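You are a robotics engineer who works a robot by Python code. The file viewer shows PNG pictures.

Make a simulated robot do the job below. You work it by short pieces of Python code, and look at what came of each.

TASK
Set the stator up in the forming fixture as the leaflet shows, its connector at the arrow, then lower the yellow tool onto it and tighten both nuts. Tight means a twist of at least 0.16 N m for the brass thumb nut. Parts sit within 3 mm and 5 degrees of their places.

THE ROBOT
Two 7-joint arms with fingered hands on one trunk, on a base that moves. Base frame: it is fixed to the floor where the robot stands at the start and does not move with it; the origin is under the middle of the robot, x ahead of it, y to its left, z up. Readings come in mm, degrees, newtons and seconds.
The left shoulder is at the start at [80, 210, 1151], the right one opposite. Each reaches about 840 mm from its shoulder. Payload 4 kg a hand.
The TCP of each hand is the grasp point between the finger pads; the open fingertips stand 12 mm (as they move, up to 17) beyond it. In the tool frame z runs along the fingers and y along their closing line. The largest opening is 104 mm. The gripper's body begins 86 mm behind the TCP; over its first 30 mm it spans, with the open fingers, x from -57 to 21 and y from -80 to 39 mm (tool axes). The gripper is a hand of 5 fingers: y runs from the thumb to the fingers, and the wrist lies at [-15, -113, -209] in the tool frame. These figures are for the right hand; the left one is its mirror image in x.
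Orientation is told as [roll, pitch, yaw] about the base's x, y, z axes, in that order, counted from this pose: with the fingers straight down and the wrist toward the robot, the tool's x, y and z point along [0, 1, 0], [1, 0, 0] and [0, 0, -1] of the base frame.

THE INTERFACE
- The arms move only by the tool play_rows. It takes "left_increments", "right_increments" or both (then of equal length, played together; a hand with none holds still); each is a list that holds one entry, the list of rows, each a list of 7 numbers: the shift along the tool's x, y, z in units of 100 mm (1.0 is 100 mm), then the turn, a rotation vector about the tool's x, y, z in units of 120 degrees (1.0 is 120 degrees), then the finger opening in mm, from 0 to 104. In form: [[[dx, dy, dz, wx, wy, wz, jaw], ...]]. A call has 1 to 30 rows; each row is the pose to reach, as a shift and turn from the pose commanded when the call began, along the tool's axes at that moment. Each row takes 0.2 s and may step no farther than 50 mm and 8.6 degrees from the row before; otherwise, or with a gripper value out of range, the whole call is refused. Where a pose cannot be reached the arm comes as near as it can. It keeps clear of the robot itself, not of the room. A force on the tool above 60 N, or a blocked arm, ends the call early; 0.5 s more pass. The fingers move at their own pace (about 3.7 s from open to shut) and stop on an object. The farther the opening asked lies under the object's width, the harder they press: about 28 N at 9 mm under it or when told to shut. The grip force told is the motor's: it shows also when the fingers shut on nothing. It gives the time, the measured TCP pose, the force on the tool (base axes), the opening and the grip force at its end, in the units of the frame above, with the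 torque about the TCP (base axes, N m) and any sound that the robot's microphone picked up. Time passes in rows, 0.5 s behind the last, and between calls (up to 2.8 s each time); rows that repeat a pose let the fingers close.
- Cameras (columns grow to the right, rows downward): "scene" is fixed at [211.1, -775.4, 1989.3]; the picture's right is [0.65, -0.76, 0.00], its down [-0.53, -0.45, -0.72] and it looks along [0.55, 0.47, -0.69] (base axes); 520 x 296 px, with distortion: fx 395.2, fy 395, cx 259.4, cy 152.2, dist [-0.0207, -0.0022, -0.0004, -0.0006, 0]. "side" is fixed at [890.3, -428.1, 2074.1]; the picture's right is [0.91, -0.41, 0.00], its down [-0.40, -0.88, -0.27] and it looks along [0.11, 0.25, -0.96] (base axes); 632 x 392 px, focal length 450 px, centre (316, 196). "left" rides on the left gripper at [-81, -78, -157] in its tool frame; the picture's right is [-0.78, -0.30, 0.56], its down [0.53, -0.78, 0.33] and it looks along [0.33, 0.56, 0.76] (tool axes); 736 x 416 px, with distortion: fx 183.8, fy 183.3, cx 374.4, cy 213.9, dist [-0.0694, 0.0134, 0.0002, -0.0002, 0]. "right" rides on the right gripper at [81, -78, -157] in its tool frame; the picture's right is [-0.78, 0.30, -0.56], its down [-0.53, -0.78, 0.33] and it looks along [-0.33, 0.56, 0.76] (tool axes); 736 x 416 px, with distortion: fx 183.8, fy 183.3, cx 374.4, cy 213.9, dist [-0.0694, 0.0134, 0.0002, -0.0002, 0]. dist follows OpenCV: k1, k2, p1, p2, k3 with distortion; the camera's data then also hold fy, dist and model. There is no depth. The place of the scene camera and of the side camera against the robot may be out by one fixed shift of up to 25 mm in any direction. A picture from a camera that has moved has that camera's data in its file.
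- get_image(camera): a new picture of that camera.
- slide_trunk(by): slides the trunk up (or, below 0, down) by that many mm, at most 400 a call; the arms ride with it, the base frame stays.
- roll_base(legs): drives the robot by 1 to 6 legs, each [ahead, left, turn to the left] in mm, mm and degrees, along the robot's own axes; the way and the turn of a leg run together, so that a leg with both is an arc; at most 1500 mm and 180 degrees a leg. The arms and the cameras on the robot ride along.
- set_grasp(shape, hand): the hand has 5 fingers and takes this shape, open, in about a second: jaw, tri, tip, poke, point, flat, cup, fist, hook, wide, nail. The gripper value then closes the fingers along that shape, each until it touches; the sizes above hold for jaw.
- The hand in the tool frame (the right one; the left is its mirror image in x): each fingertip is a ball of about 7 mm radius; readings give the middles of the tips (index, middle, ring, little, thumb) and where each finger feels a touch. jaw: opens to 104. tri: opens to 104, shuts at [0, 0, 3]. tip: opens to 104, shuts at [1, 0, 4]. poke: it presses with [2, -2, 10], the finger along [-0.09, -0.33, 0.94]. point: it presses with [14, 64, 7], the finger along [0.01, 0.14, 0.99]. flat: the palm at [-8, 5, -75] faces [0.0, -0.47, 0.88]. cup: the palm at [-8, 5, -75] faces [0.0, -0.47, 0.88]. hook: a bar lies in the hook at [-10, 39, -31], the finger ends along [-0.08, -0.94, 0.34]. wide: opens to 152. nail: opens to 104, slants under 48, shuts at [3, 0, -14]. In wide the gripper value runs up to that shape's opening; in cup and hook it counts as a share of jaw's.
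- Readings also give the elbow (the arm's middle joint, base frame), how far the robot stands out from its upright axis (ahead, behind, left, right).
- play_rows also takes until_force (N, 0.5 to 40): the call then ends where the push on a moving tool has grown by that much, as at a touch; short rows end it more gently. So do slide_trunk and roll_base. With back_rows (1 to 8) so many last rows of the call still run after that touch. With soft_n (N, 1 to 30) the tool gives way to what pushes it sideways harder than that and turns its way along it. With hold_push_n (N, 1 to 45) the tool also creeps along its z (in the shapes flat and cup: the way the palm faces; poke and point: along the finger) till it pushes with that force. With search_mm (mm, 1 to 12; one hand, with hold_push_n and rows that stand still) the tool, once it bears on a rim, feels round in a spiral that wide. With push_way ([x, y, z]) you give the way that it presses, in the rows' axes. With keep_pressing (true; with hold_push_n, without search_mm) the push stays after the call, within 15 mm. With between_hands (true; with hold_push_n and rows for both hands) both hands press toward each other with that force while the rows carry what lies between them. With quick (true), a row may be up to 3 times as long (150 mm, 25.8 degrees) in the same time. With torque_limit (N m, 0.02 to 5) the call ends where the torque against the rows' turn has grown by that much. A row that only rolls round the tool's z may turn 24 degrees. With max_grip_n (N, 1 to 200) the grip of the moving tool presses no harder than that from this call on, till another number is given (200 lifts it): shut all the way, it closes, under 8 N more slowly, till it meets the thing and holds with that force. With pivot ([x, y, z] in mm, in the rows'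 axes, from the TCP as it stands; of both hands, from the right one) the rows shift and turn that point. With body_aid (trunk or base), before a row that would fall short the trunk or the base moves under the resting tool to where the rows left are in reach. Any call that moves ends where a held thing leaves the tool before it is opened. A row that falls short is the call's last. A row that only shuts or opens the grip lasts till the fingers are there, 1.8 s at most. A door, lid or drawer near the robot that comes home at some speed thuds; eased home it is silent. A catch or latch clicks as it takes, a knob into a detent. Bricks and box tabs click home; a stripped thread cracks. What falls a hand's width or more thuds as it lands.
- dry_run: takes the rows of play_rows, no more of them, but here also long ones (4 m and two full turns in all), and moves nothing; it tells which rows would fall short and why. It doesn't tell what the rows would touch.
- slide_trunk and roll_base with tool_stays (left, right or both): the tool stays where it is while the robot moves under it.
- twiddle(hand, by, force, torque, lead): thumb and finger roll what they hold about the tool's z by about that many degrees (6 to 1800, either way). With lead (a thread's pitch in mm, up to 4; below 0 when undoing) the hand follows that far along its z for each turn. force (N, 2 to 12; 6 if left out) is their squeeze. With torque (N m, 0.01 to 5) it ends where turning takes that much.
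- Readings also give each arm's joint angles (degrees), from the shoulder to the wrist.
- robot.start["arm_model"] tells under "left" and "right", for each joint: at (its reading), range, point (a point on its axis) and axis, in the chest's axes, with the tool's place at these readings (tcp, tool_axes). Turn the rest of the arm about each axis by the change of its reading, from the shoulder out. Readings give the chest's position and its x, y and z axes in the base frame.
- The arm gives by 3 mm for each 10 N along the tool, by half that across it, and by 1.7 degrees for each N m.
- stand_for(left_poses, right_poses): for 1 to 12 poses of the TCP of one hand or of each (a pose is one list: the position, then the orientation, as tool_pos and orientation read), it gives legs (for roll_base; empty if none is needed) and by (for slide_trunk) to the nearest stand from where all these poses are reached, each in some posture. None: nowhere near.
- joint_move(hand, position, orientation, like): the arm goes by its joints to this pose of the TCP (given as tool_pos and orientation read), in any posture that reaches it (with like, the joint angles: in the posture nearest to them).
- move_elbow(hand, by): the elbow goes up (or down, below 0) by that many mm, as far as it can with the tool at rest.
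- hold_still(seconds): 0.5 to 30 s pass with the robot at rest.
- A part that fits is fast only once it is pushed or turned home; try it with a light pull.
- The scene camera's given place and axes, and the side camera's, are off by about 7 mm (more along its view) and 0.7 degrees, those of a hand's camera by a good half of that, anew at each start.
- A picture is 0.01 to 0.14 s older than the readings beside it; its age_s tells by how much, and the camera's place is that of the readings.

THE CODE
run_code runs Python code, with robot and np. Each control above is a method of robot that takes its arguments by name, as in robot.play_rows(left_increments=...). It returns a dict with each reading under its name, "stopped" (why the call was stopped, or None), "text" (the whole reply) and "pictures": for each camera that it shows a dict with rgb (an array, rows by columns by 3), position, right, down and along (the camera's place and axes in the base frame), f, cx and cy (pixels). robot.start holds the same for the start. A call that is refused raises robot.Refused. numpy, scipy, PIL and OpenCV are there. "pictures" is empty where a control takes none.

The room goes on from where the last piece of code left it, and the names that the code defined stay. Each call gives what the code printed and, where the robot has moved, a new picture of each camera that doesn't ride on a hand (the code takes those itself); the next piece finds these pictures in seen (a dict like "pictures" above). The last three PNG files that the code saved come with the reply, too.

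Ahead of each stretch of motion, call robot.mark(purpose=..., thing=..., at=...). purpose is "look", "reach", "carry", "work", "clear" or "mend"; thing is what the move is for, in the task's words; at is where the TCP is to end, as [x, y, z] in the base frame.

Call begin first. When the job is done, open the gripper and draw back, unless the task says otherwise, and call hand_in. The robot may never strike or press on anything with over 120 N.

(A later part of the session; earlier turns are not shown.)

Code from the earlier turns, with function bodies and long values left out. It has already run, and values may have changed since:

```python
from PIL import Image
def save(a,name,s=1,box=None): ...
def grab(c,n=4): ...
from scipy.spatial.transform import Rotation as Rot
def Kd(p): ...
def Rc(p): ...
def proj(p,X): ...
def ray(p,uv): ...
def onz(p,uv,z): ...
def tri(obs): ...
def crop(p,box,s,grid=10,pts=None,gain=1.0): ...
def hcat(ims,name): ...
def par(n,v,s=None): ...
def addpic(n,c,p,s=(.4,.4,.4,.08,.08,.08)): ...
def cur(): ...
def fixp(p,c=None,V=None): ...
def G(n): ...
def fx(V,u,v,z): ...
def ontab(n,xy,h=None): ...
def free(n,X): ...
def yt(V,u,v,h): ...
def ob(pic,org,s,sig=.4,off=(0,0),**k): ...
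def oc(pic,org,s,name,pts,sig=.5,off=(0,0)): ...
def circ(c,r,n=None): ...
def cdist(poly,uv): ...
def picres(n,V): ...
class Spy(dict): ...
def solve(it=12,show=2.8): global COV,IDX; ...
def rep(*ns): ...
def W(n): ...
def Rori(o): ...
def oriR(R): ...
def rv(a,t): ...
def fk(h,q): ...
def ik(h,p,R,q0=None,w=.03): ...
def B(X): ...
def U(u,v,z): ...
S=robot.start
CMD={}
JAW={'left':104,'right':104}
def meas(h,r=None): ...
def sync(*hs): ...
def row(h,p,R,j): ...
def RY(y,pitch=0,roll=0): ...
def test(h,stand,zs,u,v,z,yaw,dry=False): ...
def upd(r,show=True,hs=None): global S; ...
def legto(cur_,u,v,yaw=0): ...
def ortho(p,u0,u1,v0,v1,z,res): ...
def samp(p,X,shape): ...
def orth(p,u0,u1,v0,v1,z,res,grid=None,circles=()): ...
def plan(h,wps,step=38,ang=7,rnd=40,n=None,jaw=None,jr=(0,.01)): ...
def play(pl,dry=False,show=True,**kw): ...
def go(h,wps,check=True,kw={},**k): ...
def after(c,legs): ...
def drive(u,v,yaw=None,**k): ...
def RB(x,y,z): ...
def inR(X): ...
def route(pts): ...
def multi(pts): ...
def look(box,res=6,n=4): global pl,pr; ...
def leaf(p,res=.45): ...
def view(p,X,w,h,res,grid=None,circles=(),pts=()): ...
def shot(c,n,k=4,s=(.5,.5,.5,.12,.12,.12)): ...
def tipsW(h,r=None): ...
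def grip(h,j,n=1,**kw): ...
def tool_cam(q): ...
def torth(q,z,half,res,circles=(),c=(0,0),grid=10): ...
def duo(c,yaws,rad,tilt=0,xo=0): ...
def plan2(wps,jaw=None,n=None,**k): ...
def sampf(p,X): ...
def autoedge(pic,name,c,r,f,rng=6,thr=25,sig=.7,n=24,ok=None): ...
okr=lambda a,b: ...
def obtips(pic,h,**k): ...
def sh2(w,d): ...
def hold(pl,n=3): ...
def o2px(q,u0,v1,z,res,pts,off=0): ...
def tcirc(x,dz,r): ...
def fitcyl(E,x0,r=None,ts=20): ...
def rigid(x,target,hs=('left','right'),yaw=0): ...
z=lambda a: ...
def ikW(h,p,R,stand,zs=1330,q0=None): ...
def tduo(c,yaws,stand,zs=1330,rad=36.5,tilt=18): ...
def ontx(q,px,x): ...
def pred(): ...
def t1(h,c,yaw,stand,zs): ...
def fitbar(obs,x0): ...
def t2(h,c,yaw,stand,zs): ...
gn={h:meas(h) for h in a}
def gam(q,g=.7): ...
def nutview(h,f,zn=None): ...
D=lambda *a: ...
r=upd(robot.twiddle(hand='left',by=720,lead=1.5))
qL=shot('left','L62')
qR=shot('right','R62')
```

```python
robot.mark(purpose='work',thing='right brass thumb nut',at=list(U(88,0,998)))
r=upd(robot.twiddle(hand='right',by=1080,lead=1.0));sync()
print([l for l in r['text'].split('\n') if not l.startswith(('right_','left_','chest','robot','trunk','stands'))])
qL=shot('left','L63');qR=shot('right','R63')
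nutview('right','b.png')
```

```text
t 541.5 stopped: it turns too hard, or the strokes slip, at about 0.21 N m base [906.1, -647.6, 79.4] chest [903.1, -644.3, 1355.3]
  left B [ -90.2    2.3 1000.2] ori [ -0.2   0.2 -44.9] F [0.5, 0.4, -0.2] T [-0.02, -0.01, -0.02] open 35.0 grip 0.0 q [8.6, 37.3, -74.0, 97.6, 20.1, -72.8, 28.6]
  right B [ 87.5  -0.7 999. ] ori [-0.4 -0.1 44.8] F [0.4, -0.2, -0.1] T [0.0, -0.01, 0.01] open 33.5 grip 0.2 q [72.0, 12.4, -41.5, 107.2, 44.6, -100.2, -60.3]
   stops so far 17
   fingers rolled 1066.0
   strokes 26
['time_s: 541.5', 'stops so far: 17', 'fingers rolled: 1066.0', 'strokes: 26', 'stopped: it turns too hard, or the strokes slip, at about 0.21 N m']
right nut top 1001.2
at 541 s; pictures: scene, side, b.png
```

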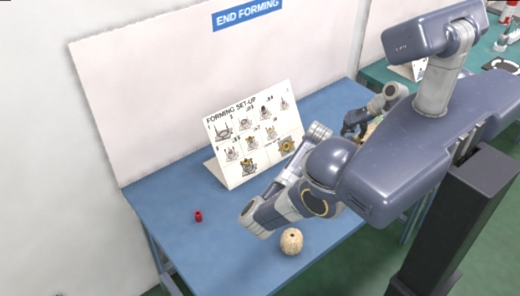

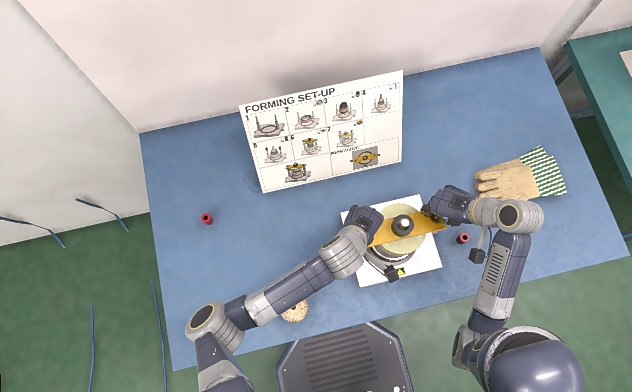

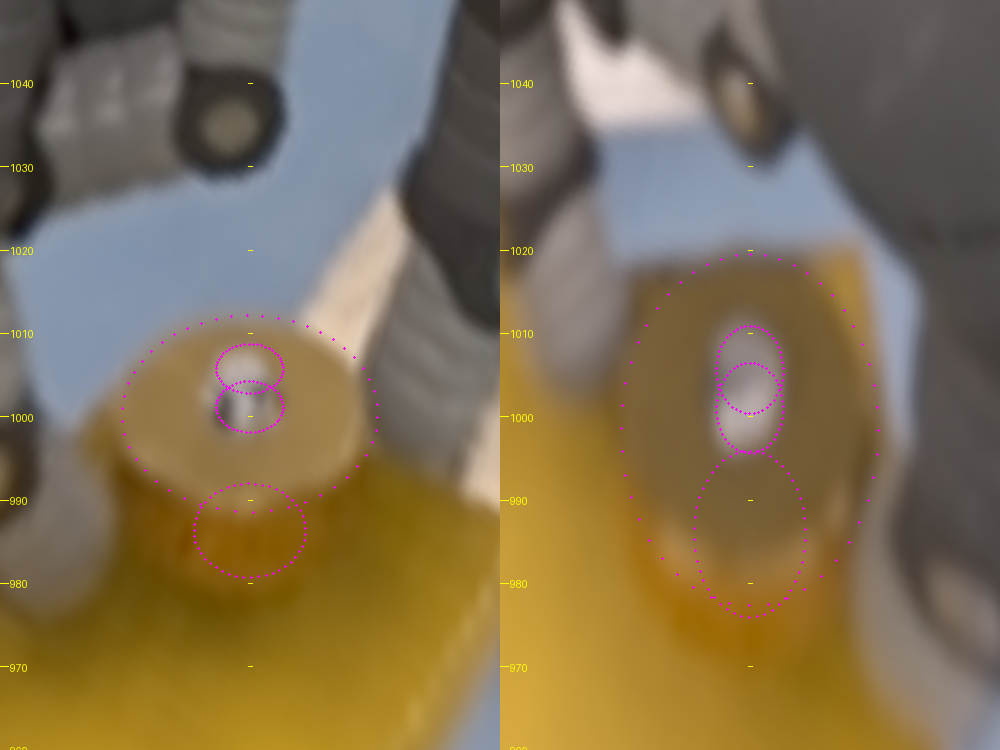

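```python
robot.mark(purpose='work',thing='left brass thumb nut',at=list(U(-88,0,999)))
r=upd(robot.twiddle(hand='left',by=720,lead=0.8));sync()
print([l for l in r['text'].split('\n') if not l.startswith(('right_','left_','chest','robot','trunk','stands'))])
qL=shot('left','L64');qR=shot('right','R64')
nutview('left','b.png',1000.5);nutview('right','c.png',1000.5)
```

```text
t 583.8 stopped: it turns too hard, or the strokes slip, at about 0.16 N m base [906.1, -647.6, 79.4] chest [904.6, -644.1, 1355.3]
  left B [-63.2   6.5 998.2] ori [   0.3   -0.4 -127.7] F [0.9, 0.0, 1.1] T [0.02, 0.03, -0.01] open 38.6 grip 0.1 q [-7.7, 54.1, -57.7, 59.6, 79.0, -83.1, -74.2]
  right B [ 86.8  -1.3 999.3] ori [-0.4 -0.1 44.8] F [0.4, 0.1, 0.1] T [-0.01, 0.0, -0.01] open 34.6 grip 0.0 q [72.0, 12.3, -41.5, 107.2, 44.5, -100.2, -60.5]
   left_mean force [-0.08, 0.13, 1.03]
   left_touch [None, None, None, None, [-3.6, -30.8, 12.2]]
   right_mean force [0.11, 0.0, 0.04]
   stops so far 17
   fingers rolled 535.0
   strokes 12
['time_s: 583.8', 'stops so far: 17', 'fingers rolled: 535.0', 'strokes: 12', 'stopped: it turns too hard, or the strokes slip, at about 0.16 N m']
left nut top 1000.5
right nut top 1000.5
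at 584 s; pictures: scene, side, b.png, c.png
```

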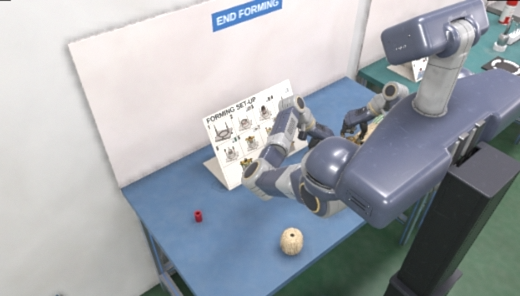

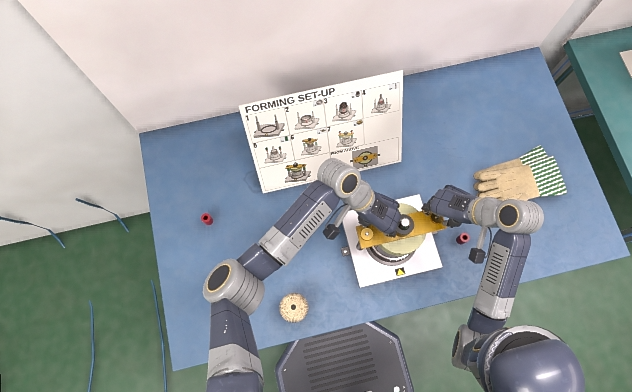

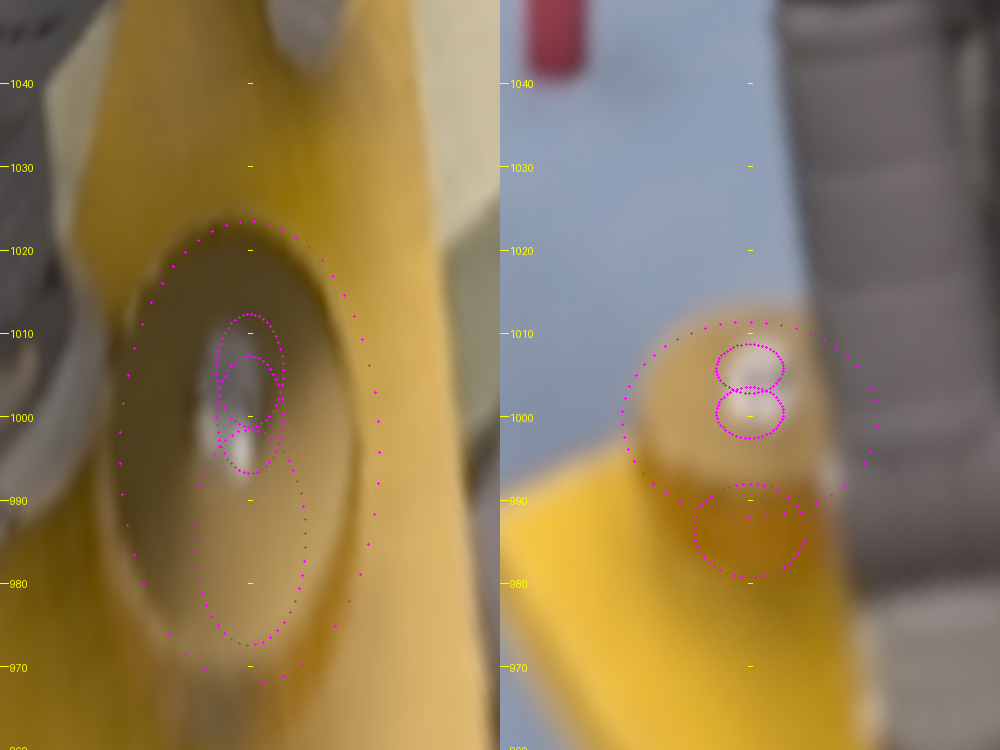

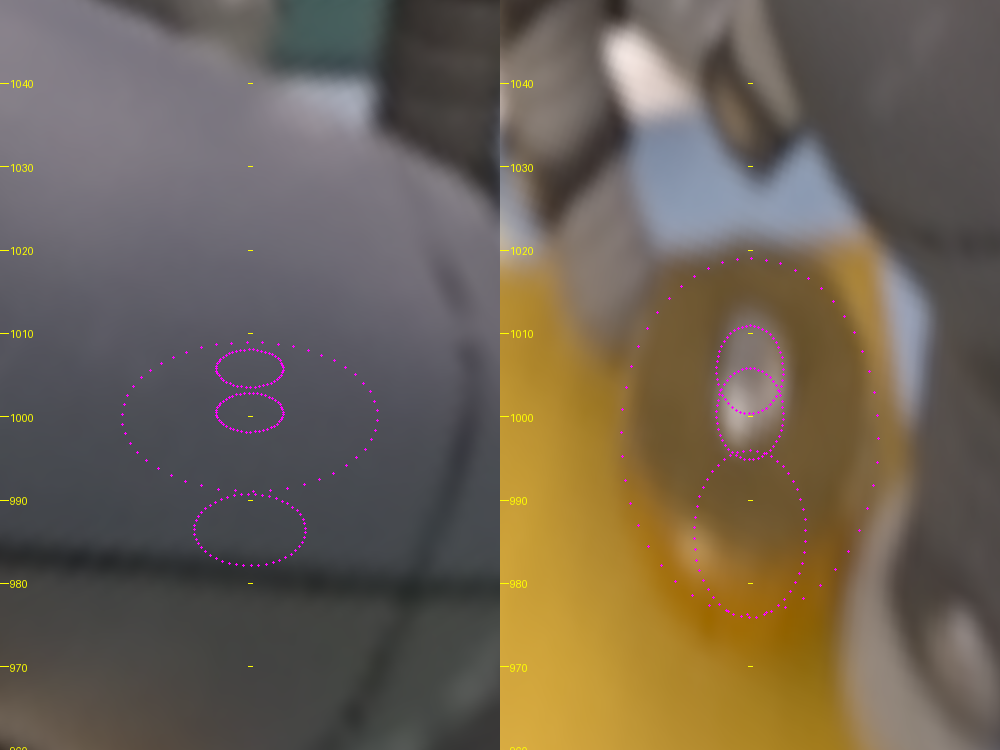

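```python
print(S['text'])
qS=shot('side','S64');qC=shot('scene','C64')
hcat([crop(gam(qL),(280,130,540,390),2.8),crop(gam(qR),(200,30,440,300),2.8)],'a.png')
hcat([crop(qS,(310,150,480,290),4.5),crop(G('S49'),(310,150,480,290),4.5)],'b.png')
cs=[(-88.04,0,15.3),(88.04,0,15.3),(0,0,24.8),(-108,28,1),(-108,-28,1),(108,28,1),(108,-28,1)]
ims=[orth(gam(q),-130,130,-60,60,987,.25,grid=20,circles=cs) for q in(qL,qR)]
o=Image.new('RGB',(ims[0].width,ims[0].height*2));o.paste(ims[0],(0,0));o.paste(ims[1],(0,ims[0].height));o.save('c.png')
print([B(t) for t in tipsW('left')])
```

```text
time_s: 583.8
left_tool_pos: [1111.7, -281.0, 998.2]
left_orientation: [0.3, -0.4, -48.3]
left_ft_force: [0.9, 0.0, 1.1]
left_mean force: [-0.08, 0.13, 1.03]
left_torque: [0.02, 0.03, -0.01]
left_opening: 38.6
left_finger_force: 0.1
left_shape: tip
left_fingertips: [[0.4, 27.2, 3.8], [8.9, -4.4, -46.7], [24.9, -6.4, -56.3], [36.2, -6.9, -62.7], [0.0, -28.3, 3.0]]
left_touch: [-, -, -, -, [-3.6, -30.8, 12.2]]
left_joint angles: [-7.7, 54.1, -57.7, 59.6, 79.0, -83.1, -74.2]
left_elbow: [768.3, -301.2, 1173.8]
right_tool_pos: [1257.7, -316.4, 999.3]
right_orientation: [-0.4, -0.1, 124.2]
right_ft_force: [0.4, 0.1, 0.1]
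right_mean force: [0.11, 0.0, 0.04]
right_torque: [-0.01, 0.0, -0.01]
right_opening: 34.6
right_finger_force: 0.0
right_shape: tip
right_fingertips: [[0.5, 24.3, 4.0], [-8.6, -4.1, -47.0], [-25.2, -8.1, -56.3], [-35.9, -8.2, -61.7], [0.6, -24.7, 3.4]]
right_joint angles: [72.0, 12.3, -41.5, 107.2, 44.5, -100.2, -60.5]
right_elbow: [1172.7, -609.5, 1057.9]
trunk travel left (down, up): [-730.0, 110.0]
robot x, y, heading: [906.1, -647.6, 79.4]
stands out: [540.0, 270.0, 281.0, 435.0]
chest position: [904.6, -644.1, 1355.3]
chest axes: [[0.1825, 0.9832, -0.0022], [-0.9832, 0.1825, 0.001], [0.0014, 0.002, 1.0]]
stops so far: 17
fingers rolled: 535.0
strokes: 12
stopped: it turns too hard, or the strokes slip, at about 0.16 N m
[array([-41.4,  -9.8, 994.6]), array([ -61.6,   16.3, 1044.9]), array([ -53.5,   30.2, 1054.6]), array([ -47.1,   39.4, 1061. ]), array([-85.6,  23.8, 995. ])]
at 584 s; pictures: a.png, b.png, c.png
```

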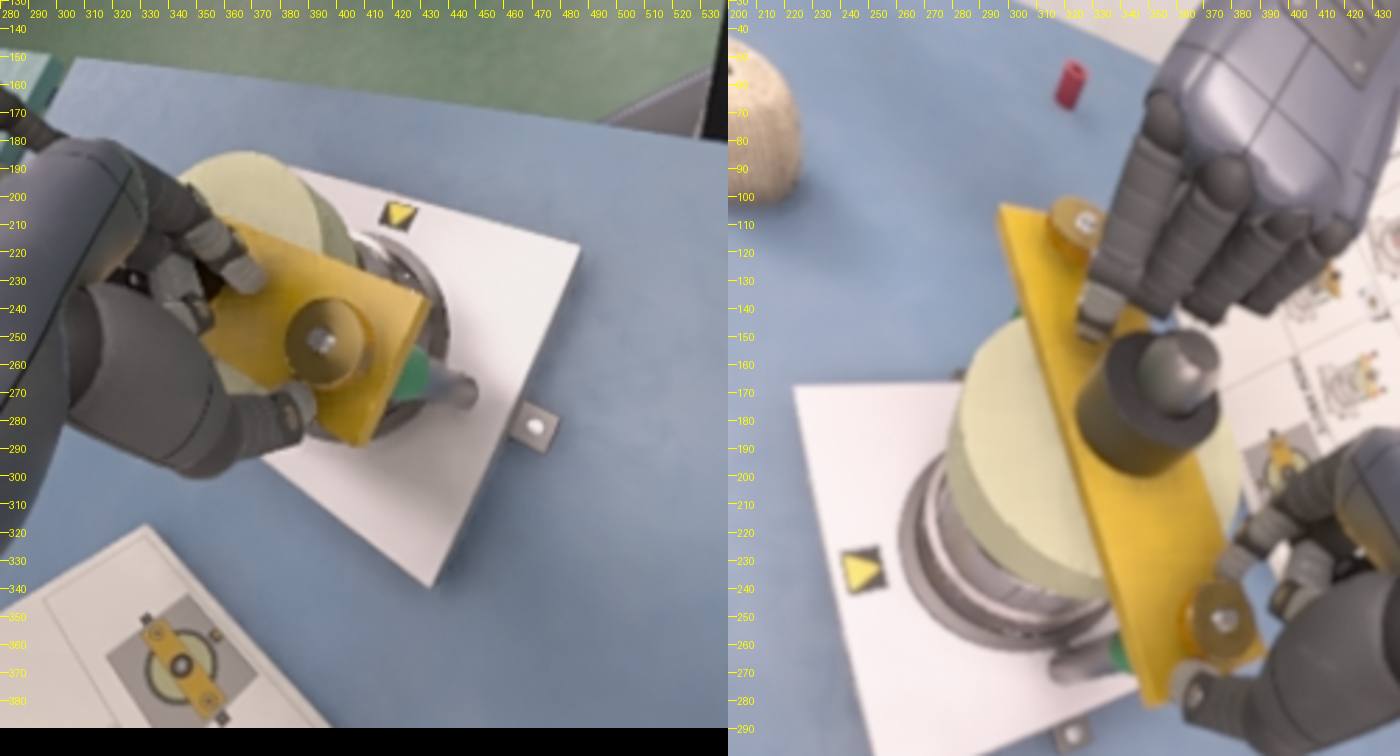

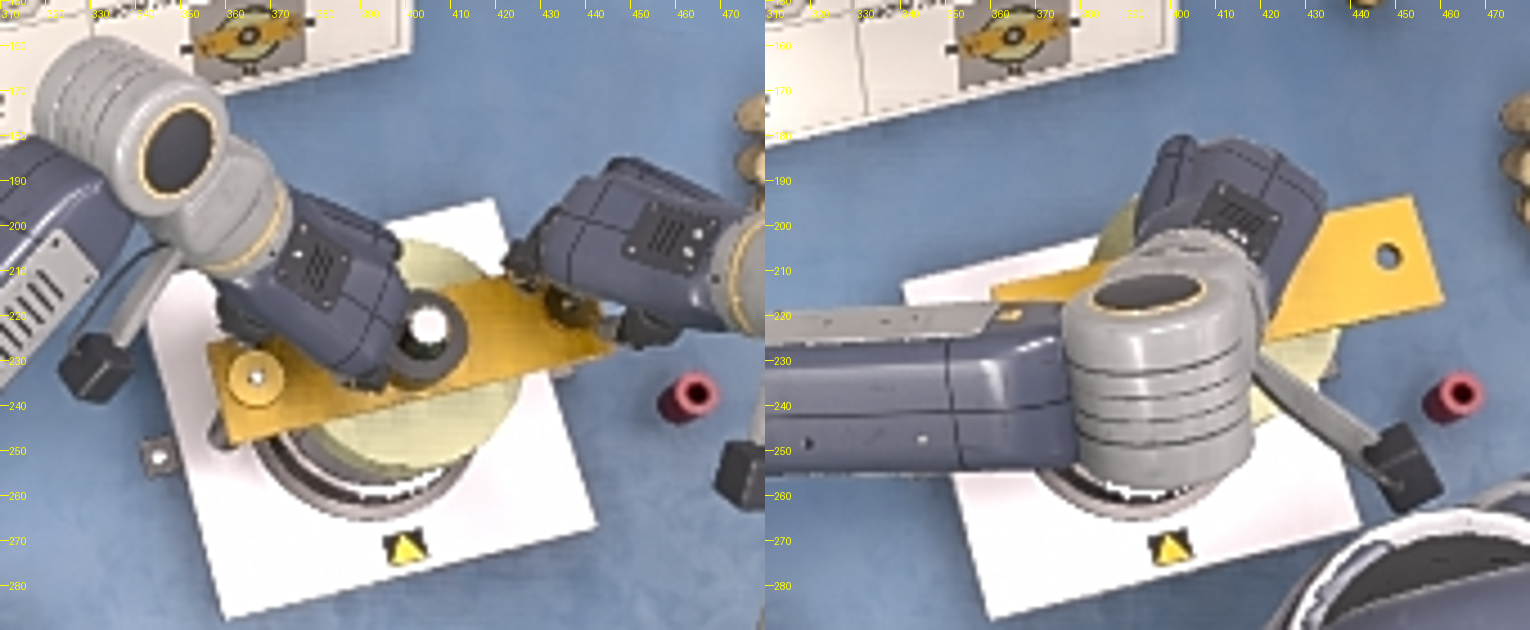

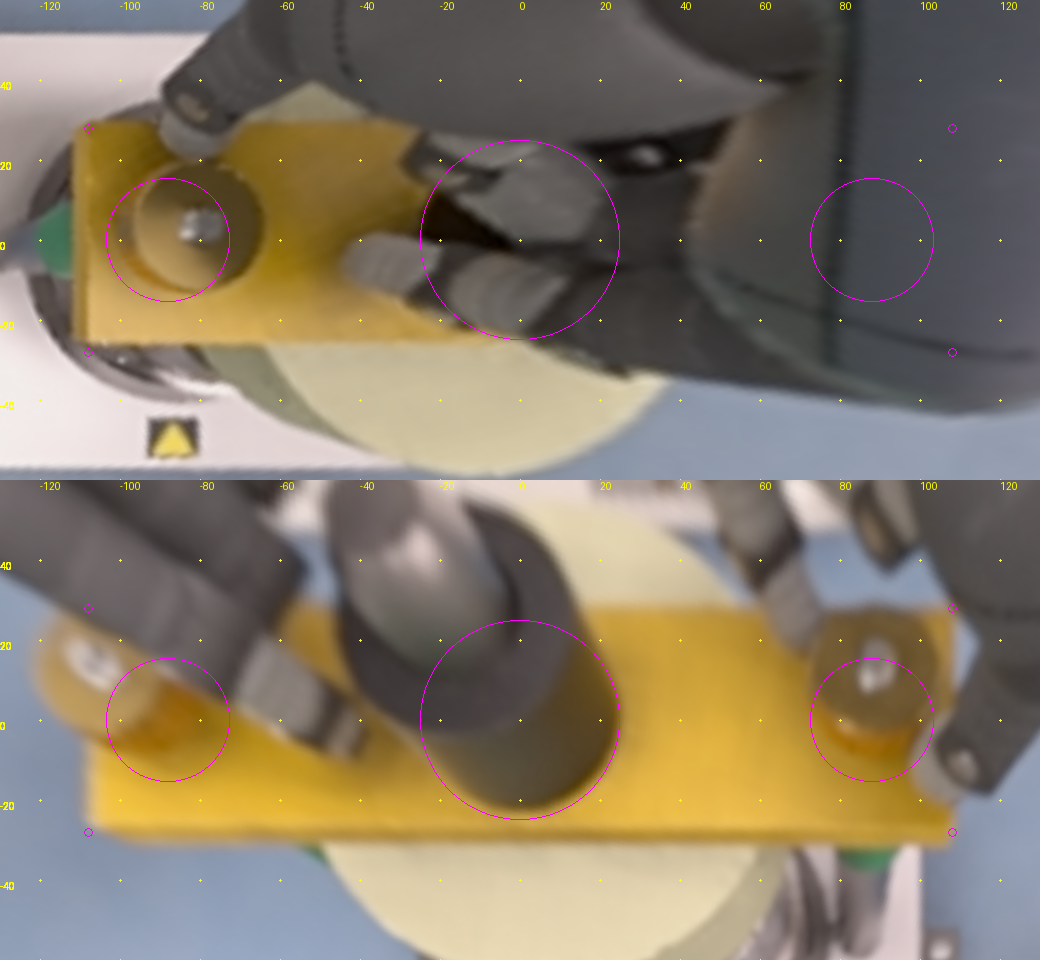

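```python
robot.mark(purpose='mend',thing='left brass thumb nut',at=list(U(-88.5,1,1000)))
sync();R=RY(-75)
r=go('left',[(CMD['left'][0]+[0,0,24],None),(U(-89,1.3,1022),R)],jaw=44,step=20,rnd=6)
qL=shot('left','L65');qR=shot('right','R65')
hcat([orth(gam(q),-88-35,-88+35,-35,35,1000.5,.11,grid=10,circles=[(-88.04,0,15.3),(-88.04,0,4)]) for q in(qL,qR)],'a.png')
nutview('left','b.png',1000.5);nutview('right','c.png',1000.5)
```

```text
dry 11 every row is in reach
t 586.3 stopped: None base [906.1, -647.6, 79.4] chest [902.4, -644.1, 1354.1]
  left B [ -89.2    4.  1021.6] ori [ -0.1   0.  -75. ] F [-0.1, -0.4, -0.2] T [-0.01, 0.02, 0.0] open 42.6 grip 0.1 q [7.2, 38.7, -61.0, 92.8, 44.3, -73.8, -13.6]
   left joints allow a turn about the tool's z of [160.0, -100.0]
   stops so far 17
left nut top 1000.5
right nut top 1000.5
at 586 s; pictures: scene, side, a.png, b.png, c.png
```

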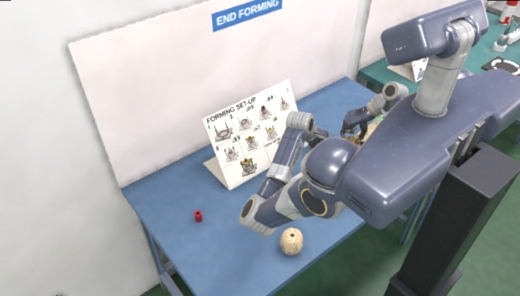

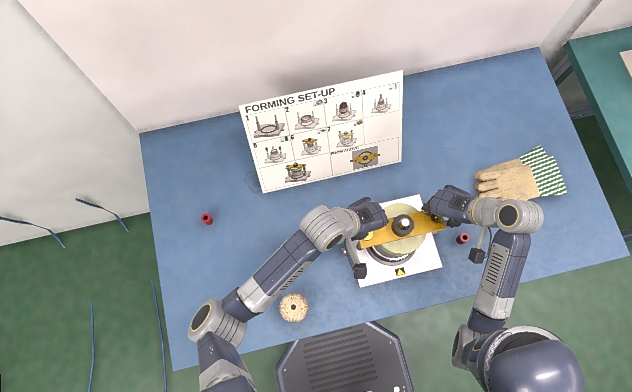

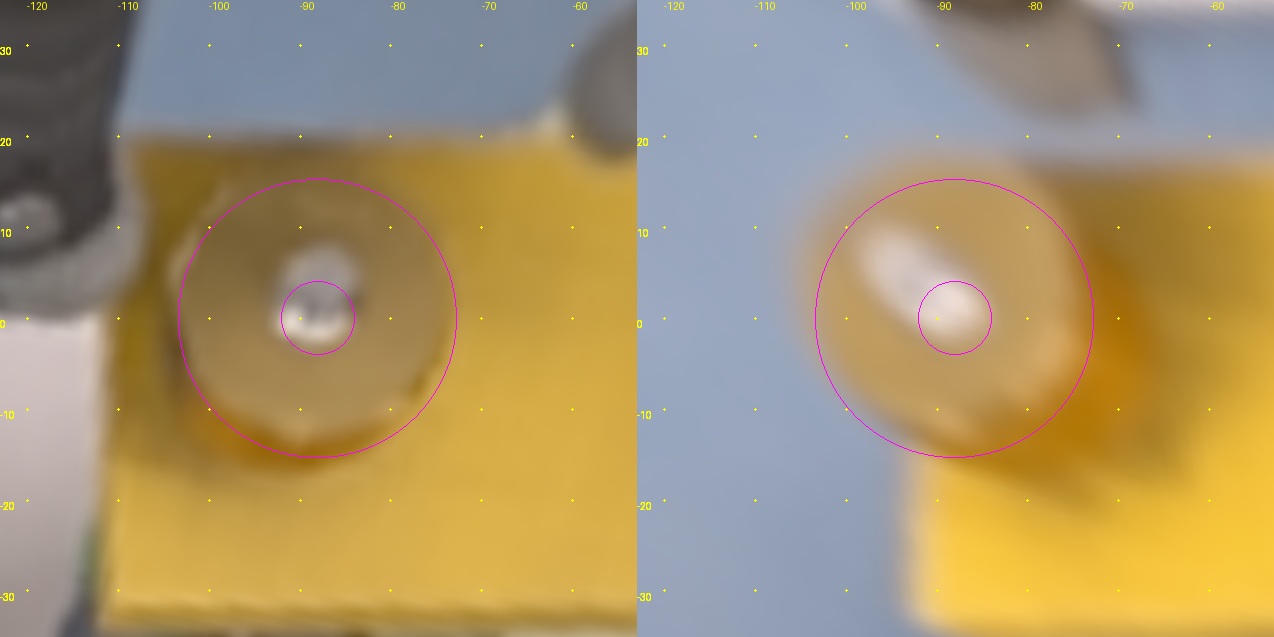

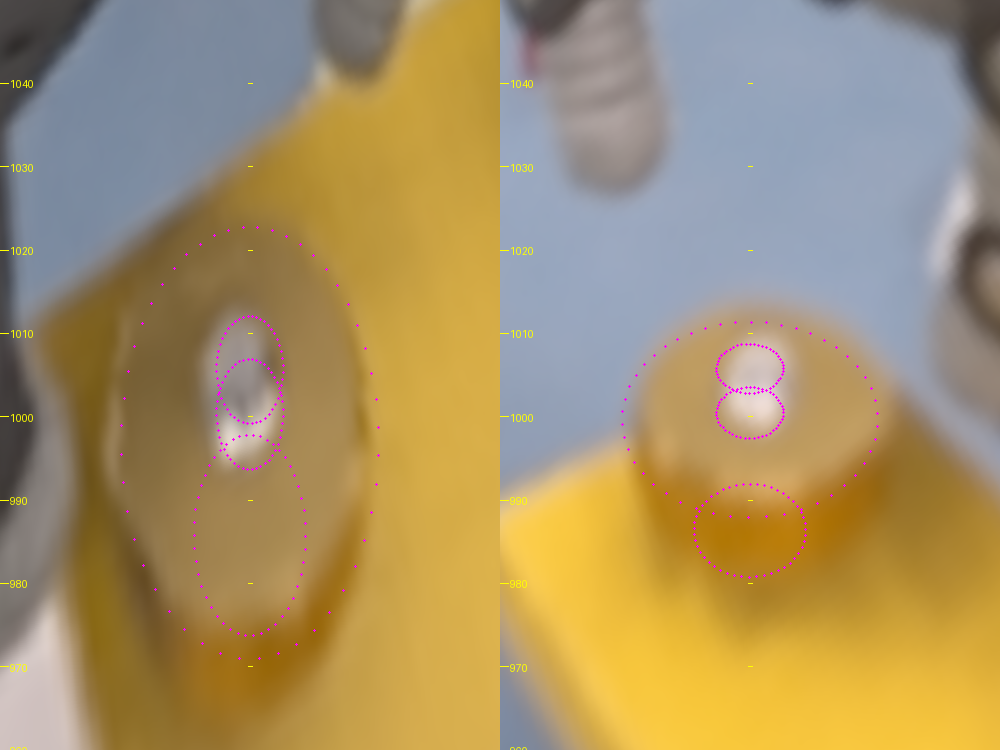

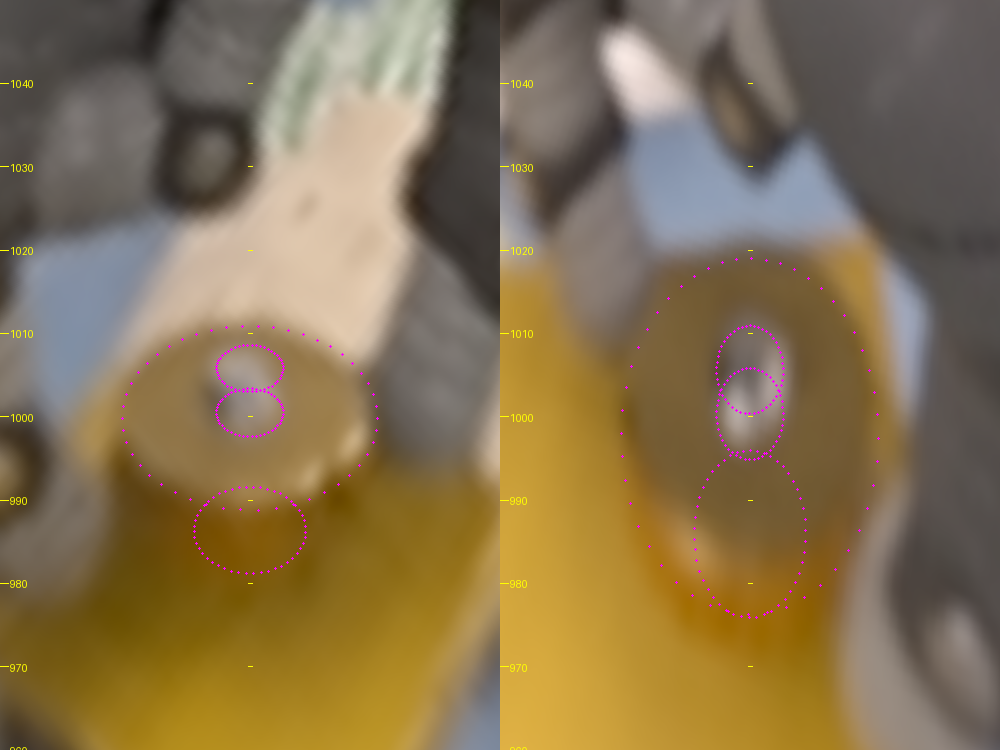

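```python
sync();R=RY(-65);p=U(-88.7,1.3,999.8)-R@[-.8,1.,0]
r=go('left',[(p+[0,0,15],R),(p,R)],step=8,ang=4,rnd=2,kw=dict(until_force=4));print(R.T@(meas('left')[0]-p))
qL=shot('left','L66');a=torth(gam(qL),meas('left')[0][2]-1000.5,45,.14,circles=[(-.8,1,15.3),(-.8,1,4)])
if not r['stopped'] and np.linalg.norm((meas('left')[0]-p)[:2])<2:
    grip('left',18,3,max_grip_n=18)
qL=shot('left','L67');hcat([a,torth(gam(qL),meas('left')[0][2]-1000.5,45,.14,circles=[(-.8,1,15.3),(-.8,1,4)])],'a.png')
```

```text
dry 7 every row is in reach
t 588.1 stopped: None base [906.1, -647.6, 79.4] chest [902.5, -644.1, 1354.1]
  left B [-90.9   1.9 999.7] ori [  0.3   0.  -65.1] F [-0.6, 0.4, -0.3] T [0.0, 0.0, -0.02] open 42.6 grip 0.0 q [7.5, 33.0, -62.6, 94.8, 32.7, -71.8, -3.8]
   left joints allow a turn about the tool's z of [170.0, -100.0]
   stops so far 17
[ 0.7 -0.7  0.1]
t 589.6 stopped: None base [906.1, -647.6, 79.4] chest [903.5, -644.5, 1354.2]
  left B [-90.6   2.4 999.4] ori [  0.3   0.  -65. ] F [1.4, 2.0, 0.6] T [-0.02, 0.01, 0.06] open 26.7 grip 17.8 q [7.5, 33.0, -62.6, 94.8, 32.6, -71.7, -3.7]
   left_mean force [1.09, 1.08, -0.08]
   left_touch [[-1.0, 15.8, 5.2], None, None, None, [-1.4, -13.7, 1.7]]
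   right_mean force [0.02, -0.01, 0.17]
   left joints allow a turn about the tool's z of [170.0, -100.0]
   stops so far 17
[[-0.8, 19.2, 3.9], [8.5, -3.8, -56.3], [24.4, -7.3, -63.9], [36.5, -7.7, -69.5], [0.6, -18.6, 2.5]]
at 590 s; pictures: scene, side, a.png
```

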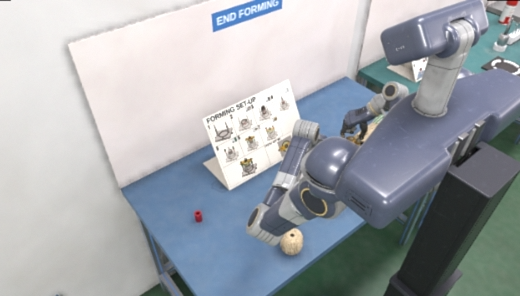

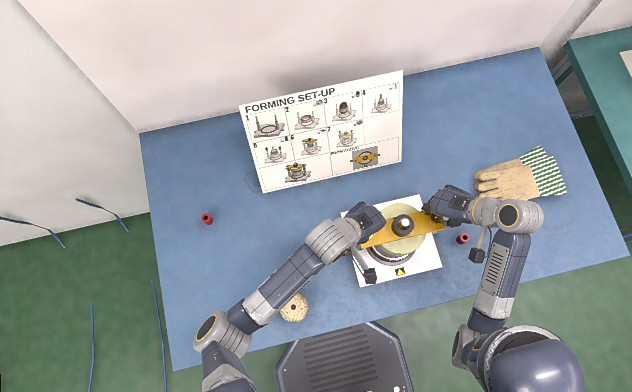

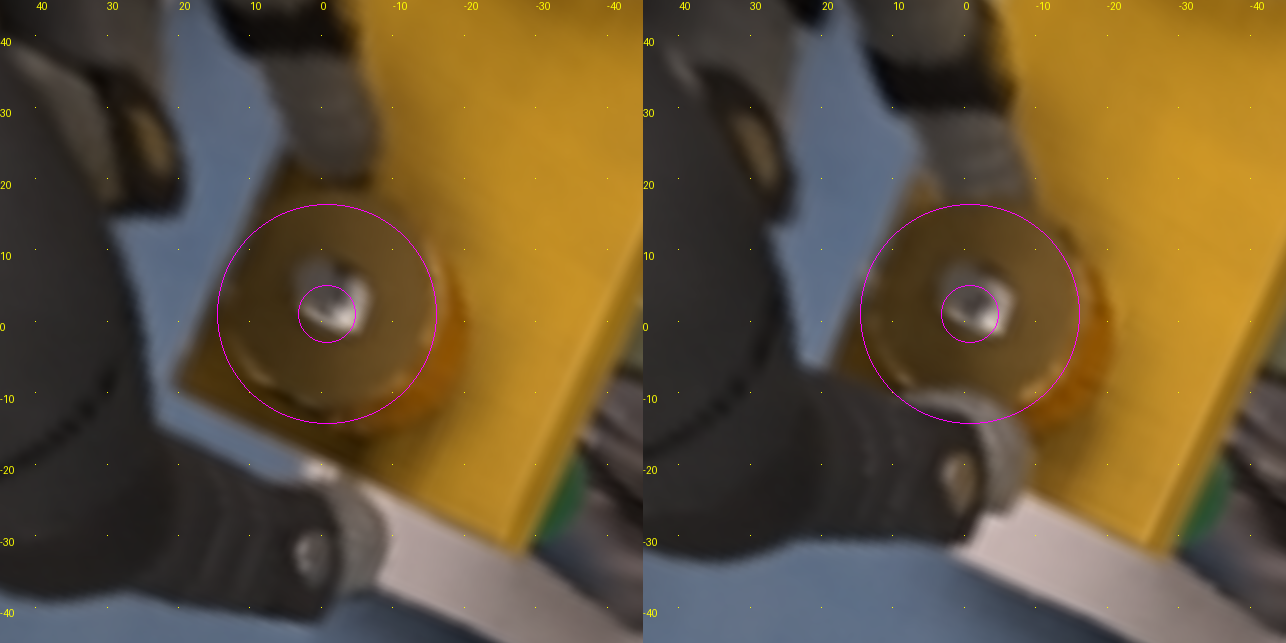

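```python
robot.mark(purpose='work',thing='left brass thumb nut',at=list(meas('left')[0]))
def tighten(h,n=30,d=1.5,lim=.25):
    sync(h);p,R=CMD[h];y0=S[h+'_orientation'][2]
    r=play({h:[(p,R@Rot.from_euler('z',d*(i+1),degrees=True).as_matrix(),JAW[h]) for i in range(n)]},torque_limit=lim)
    print('turned',y0-S[h+'_orientation'][2],S[h+'_fingertips'])
    print([l for l in r['text'].split('\n') if not l.startswith(('right_','left_','chest','robot','trunk','stands'))])
    rs=[robot.get_image(camera=h) for i in range(6)]
    if h+'_torque' in rs[0]:print('torque',[x[h+'_torque'][2] for x in rs],[x['time_s'] for x in rs])
tighten('left')
qL=shot('left','L68');qR=shot('right','R68');torth(gam(qL),meas('left')[0][2]-1000.5,45,.14,circles=[(-.8,1,15.3),(-.8,1,4)]).save('a.png')
```

```text
t 597.1 stopped: None base [906.1, -647.6, 79.4] chest [904.1, -643.2, 1354.8]
  left B [ -89.7    1.3 1000. ] ori [   0.     0.2 -110.3] F [2.5, -0.2, 0.3] T [0.0, 0.02, 0.05] open 24.5 grip 18.3 q [3.2, 46.7, -60.7, 76.0, 69.9, -78.4, -54.7]
   left_touch [[-0.3, 16.4, 3.7], None, None, None, [-0.1, -13.8, 1.9]]
   left joints allow a turn about the tool's z of [120.0, -140.0]
   stops so far 17
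turned 45.3 [[-0.9, 19.4, 4.5], [7.8, -1.4, -59.2], [25.3, -3.8, -66.2], [37.3, -4.5, -70.4], [-0.8, -17.7, 2.7]]
['time_s: 597.1', "left joints allow a turn about the tool's z of: [120.0, -140.0]", 'stops so far: 17']
at 597 s; pictures: scene, side, a.png
```

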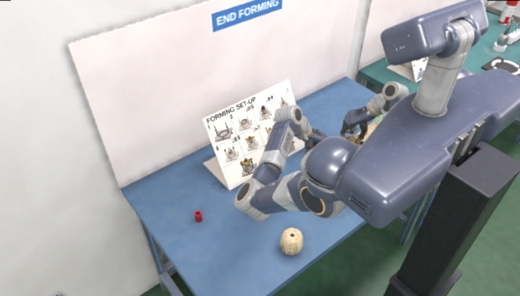

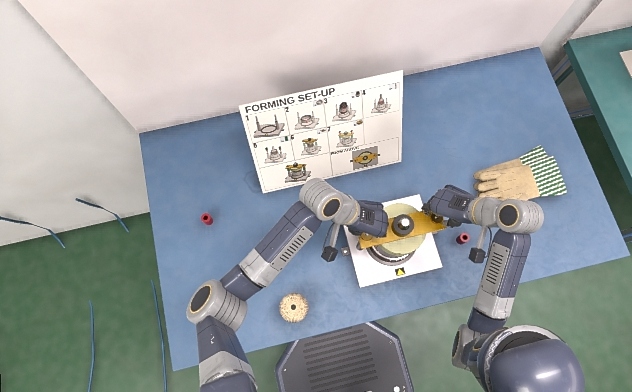

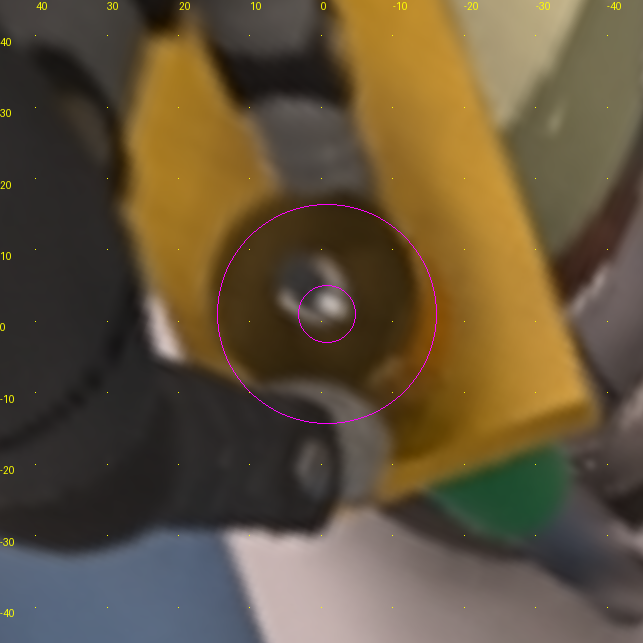

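```python
tighten('left',n=22,d=2.2)
qL=shot('left','L69');qR=shot('right','R69');torth(gam(qL),meas('left')[0][2]-1000.5,45,.14,circles=[(-.8,1,15.3),(-.8,1,4)]).save('a.png')
nutview('left','b.png',1000.5)
```

```text
t 601.9 stopped: None base [906.1, -647.6, 79.4] chest [904.5, -643.4, 1355.3]
  left B [-89.5   1.2 999.7] ori [   0.1    0.1 -158.5] F [3.5, 2.1, -1.0] T [0.03, -0.01, 0.01] open 24.5 grip 17.7 q [-13.4, 60.8, -60.4, 47.9, 85.2, -98.4, -102.5]
   left_touch [[0.0, 15.2, 3.1], None, None, None, [0.8, -14.3, 2.1]]
   left joints allow a turn about the tool's z of [70.0, -190.0]
   stops so far 17
turned 48.199999999999996 [[-0.2, 19.2, 3.9], [7.8, -1.4, -59.2], [25.3, -3.8, -66.2], [37.3, -4.5, -70.4], [0.0, -19.2, 2.0]]
['time_s: 601.9', "left joints allow a turn about the tool's z of: [70.0, -190.0]", 'stops so far: 17']
left nut top 1000.5
at 602 s; pictures: scene, side, a.png, b.png
```

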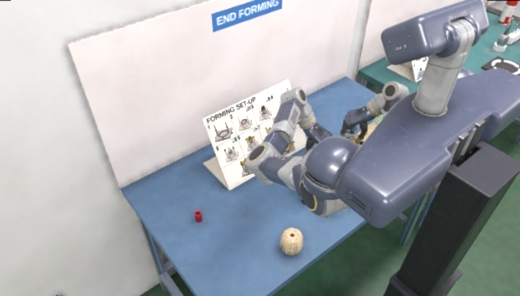

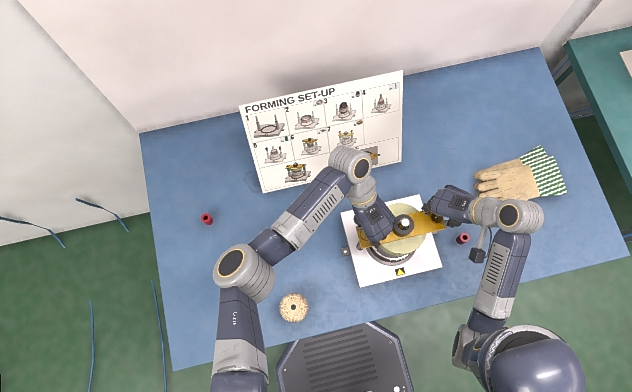

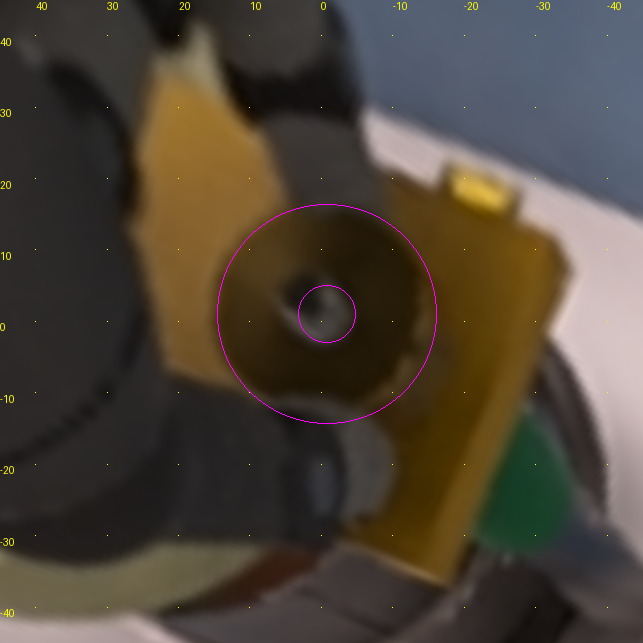

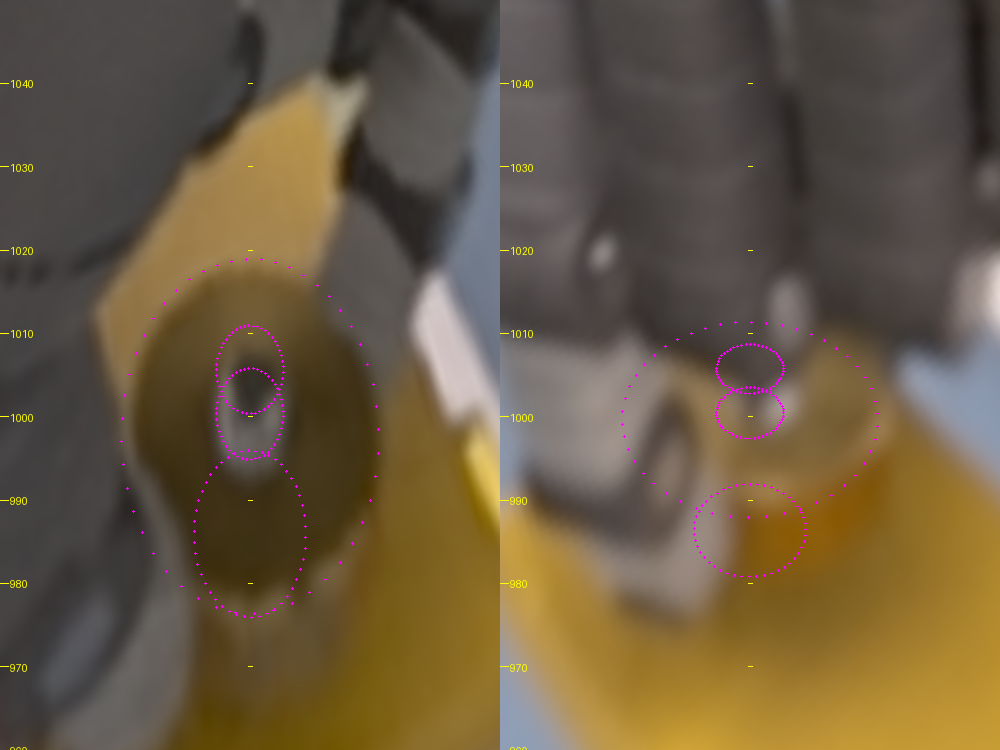

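```python
def regrip(h,c,yaw,z=999.6):
    sync(h);p,R=CMD[h];play({h:[(p+[0,0,1.5],R,41)]},show=False);sync(h)
    R=RY(yaw);p=U(*c,z)
    play({h:plan(h,[(p+[0,0,1.5],R)],ang=8)+[(p,R,41)]},show=False);print('err',R.T@(meas(h)[0]-p),S.get(h+'_touch'),S['stopped'])
    assert np.linalg.norm((meas(h)[0]-p)[:2])<3.2
    grip(h,18,2,max_grip_n=18)
regrip('left',(-89.3,1.6),-40)
tighten('left',n=30,d=3.6)
qL=shot('left','L70');qR=shot('right','R70');torth(gam(qL),meas('left')[0][2]-1000.5,45,.14,circles=[(-.8,1,15.3),(-.8,1,4)]).save('a.png')
nutview('left','b.png',1000.5)
```

```text
err [-0.1 -0.5  1.3] None None
t 608.4 stopped: None base [906.1, -647.6, 79.4] chest [904.6, -643.4, 1354.6]
  left B [-89.6   1.3 998.3] ori [  0.1  -0.3 -40.1] F [-0.8, -0.6, 0.5] T [-0.02, 0.02, 0.01] open 23.1 grip 17.5 q [1.4, 29.2, -62.5, 97.9, 10.5, -76.6, 26.6]
   left_mean force [-0.32, -0.19, -0.04]
   left_touch [[-0.6, 12.5, 3.8], None, None, None, [-0.4, -15.0, 2.6]]
   right_mean force [-0.06, -0.03, 0.05]
   left joints allow a turn about the tool's z of [190.0, -80.0]
   stops so far 17
[[0.4, 17.3, 3.4], [7.8, -2.8, -53.6], [25.6, -6.8, -61.4], [36.1, -6.5, -67.5], [-0.6, -21.4, 3.4]]
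t 616.7 stopped: None base [906.2, -647.6, 79.4] chest [907.9, -643.9, 1356.5]
  left B [-84.7   4.3 999.6] ori [   0.8    0.  -147.5] F [9.9, 1.0, -1.0] T [0.0, -0.06, 0.25] open 24.9 grip 18.4 q [-9.1, 58.6, -61.4, 53.7, 85.5, -92.3, -92.7]
   left_touch [[-2.9, 16.4, 4.0], None, None, None, [-2.1, -12.8, 1.1]]
   left joints allow a turn about the tool's z of [80.0, -180.0]
   stops so far 17
turned 107.39999999999999 [[-1.8, 19.0, 4.6], [8.2, -1.9, -58.0], [25.4, -4.5, -64.6], [37.7, -5.8, -69.9], [-0.2, -17.8, 1.8]]
['time_s: 616.7', "left joints allow a turn about the tool's z of: [80.0, -180.0]", 'stops so far: 17']
left nut top 1000.5
at 617 s; pictures: scene, side, a.png, b.png
```

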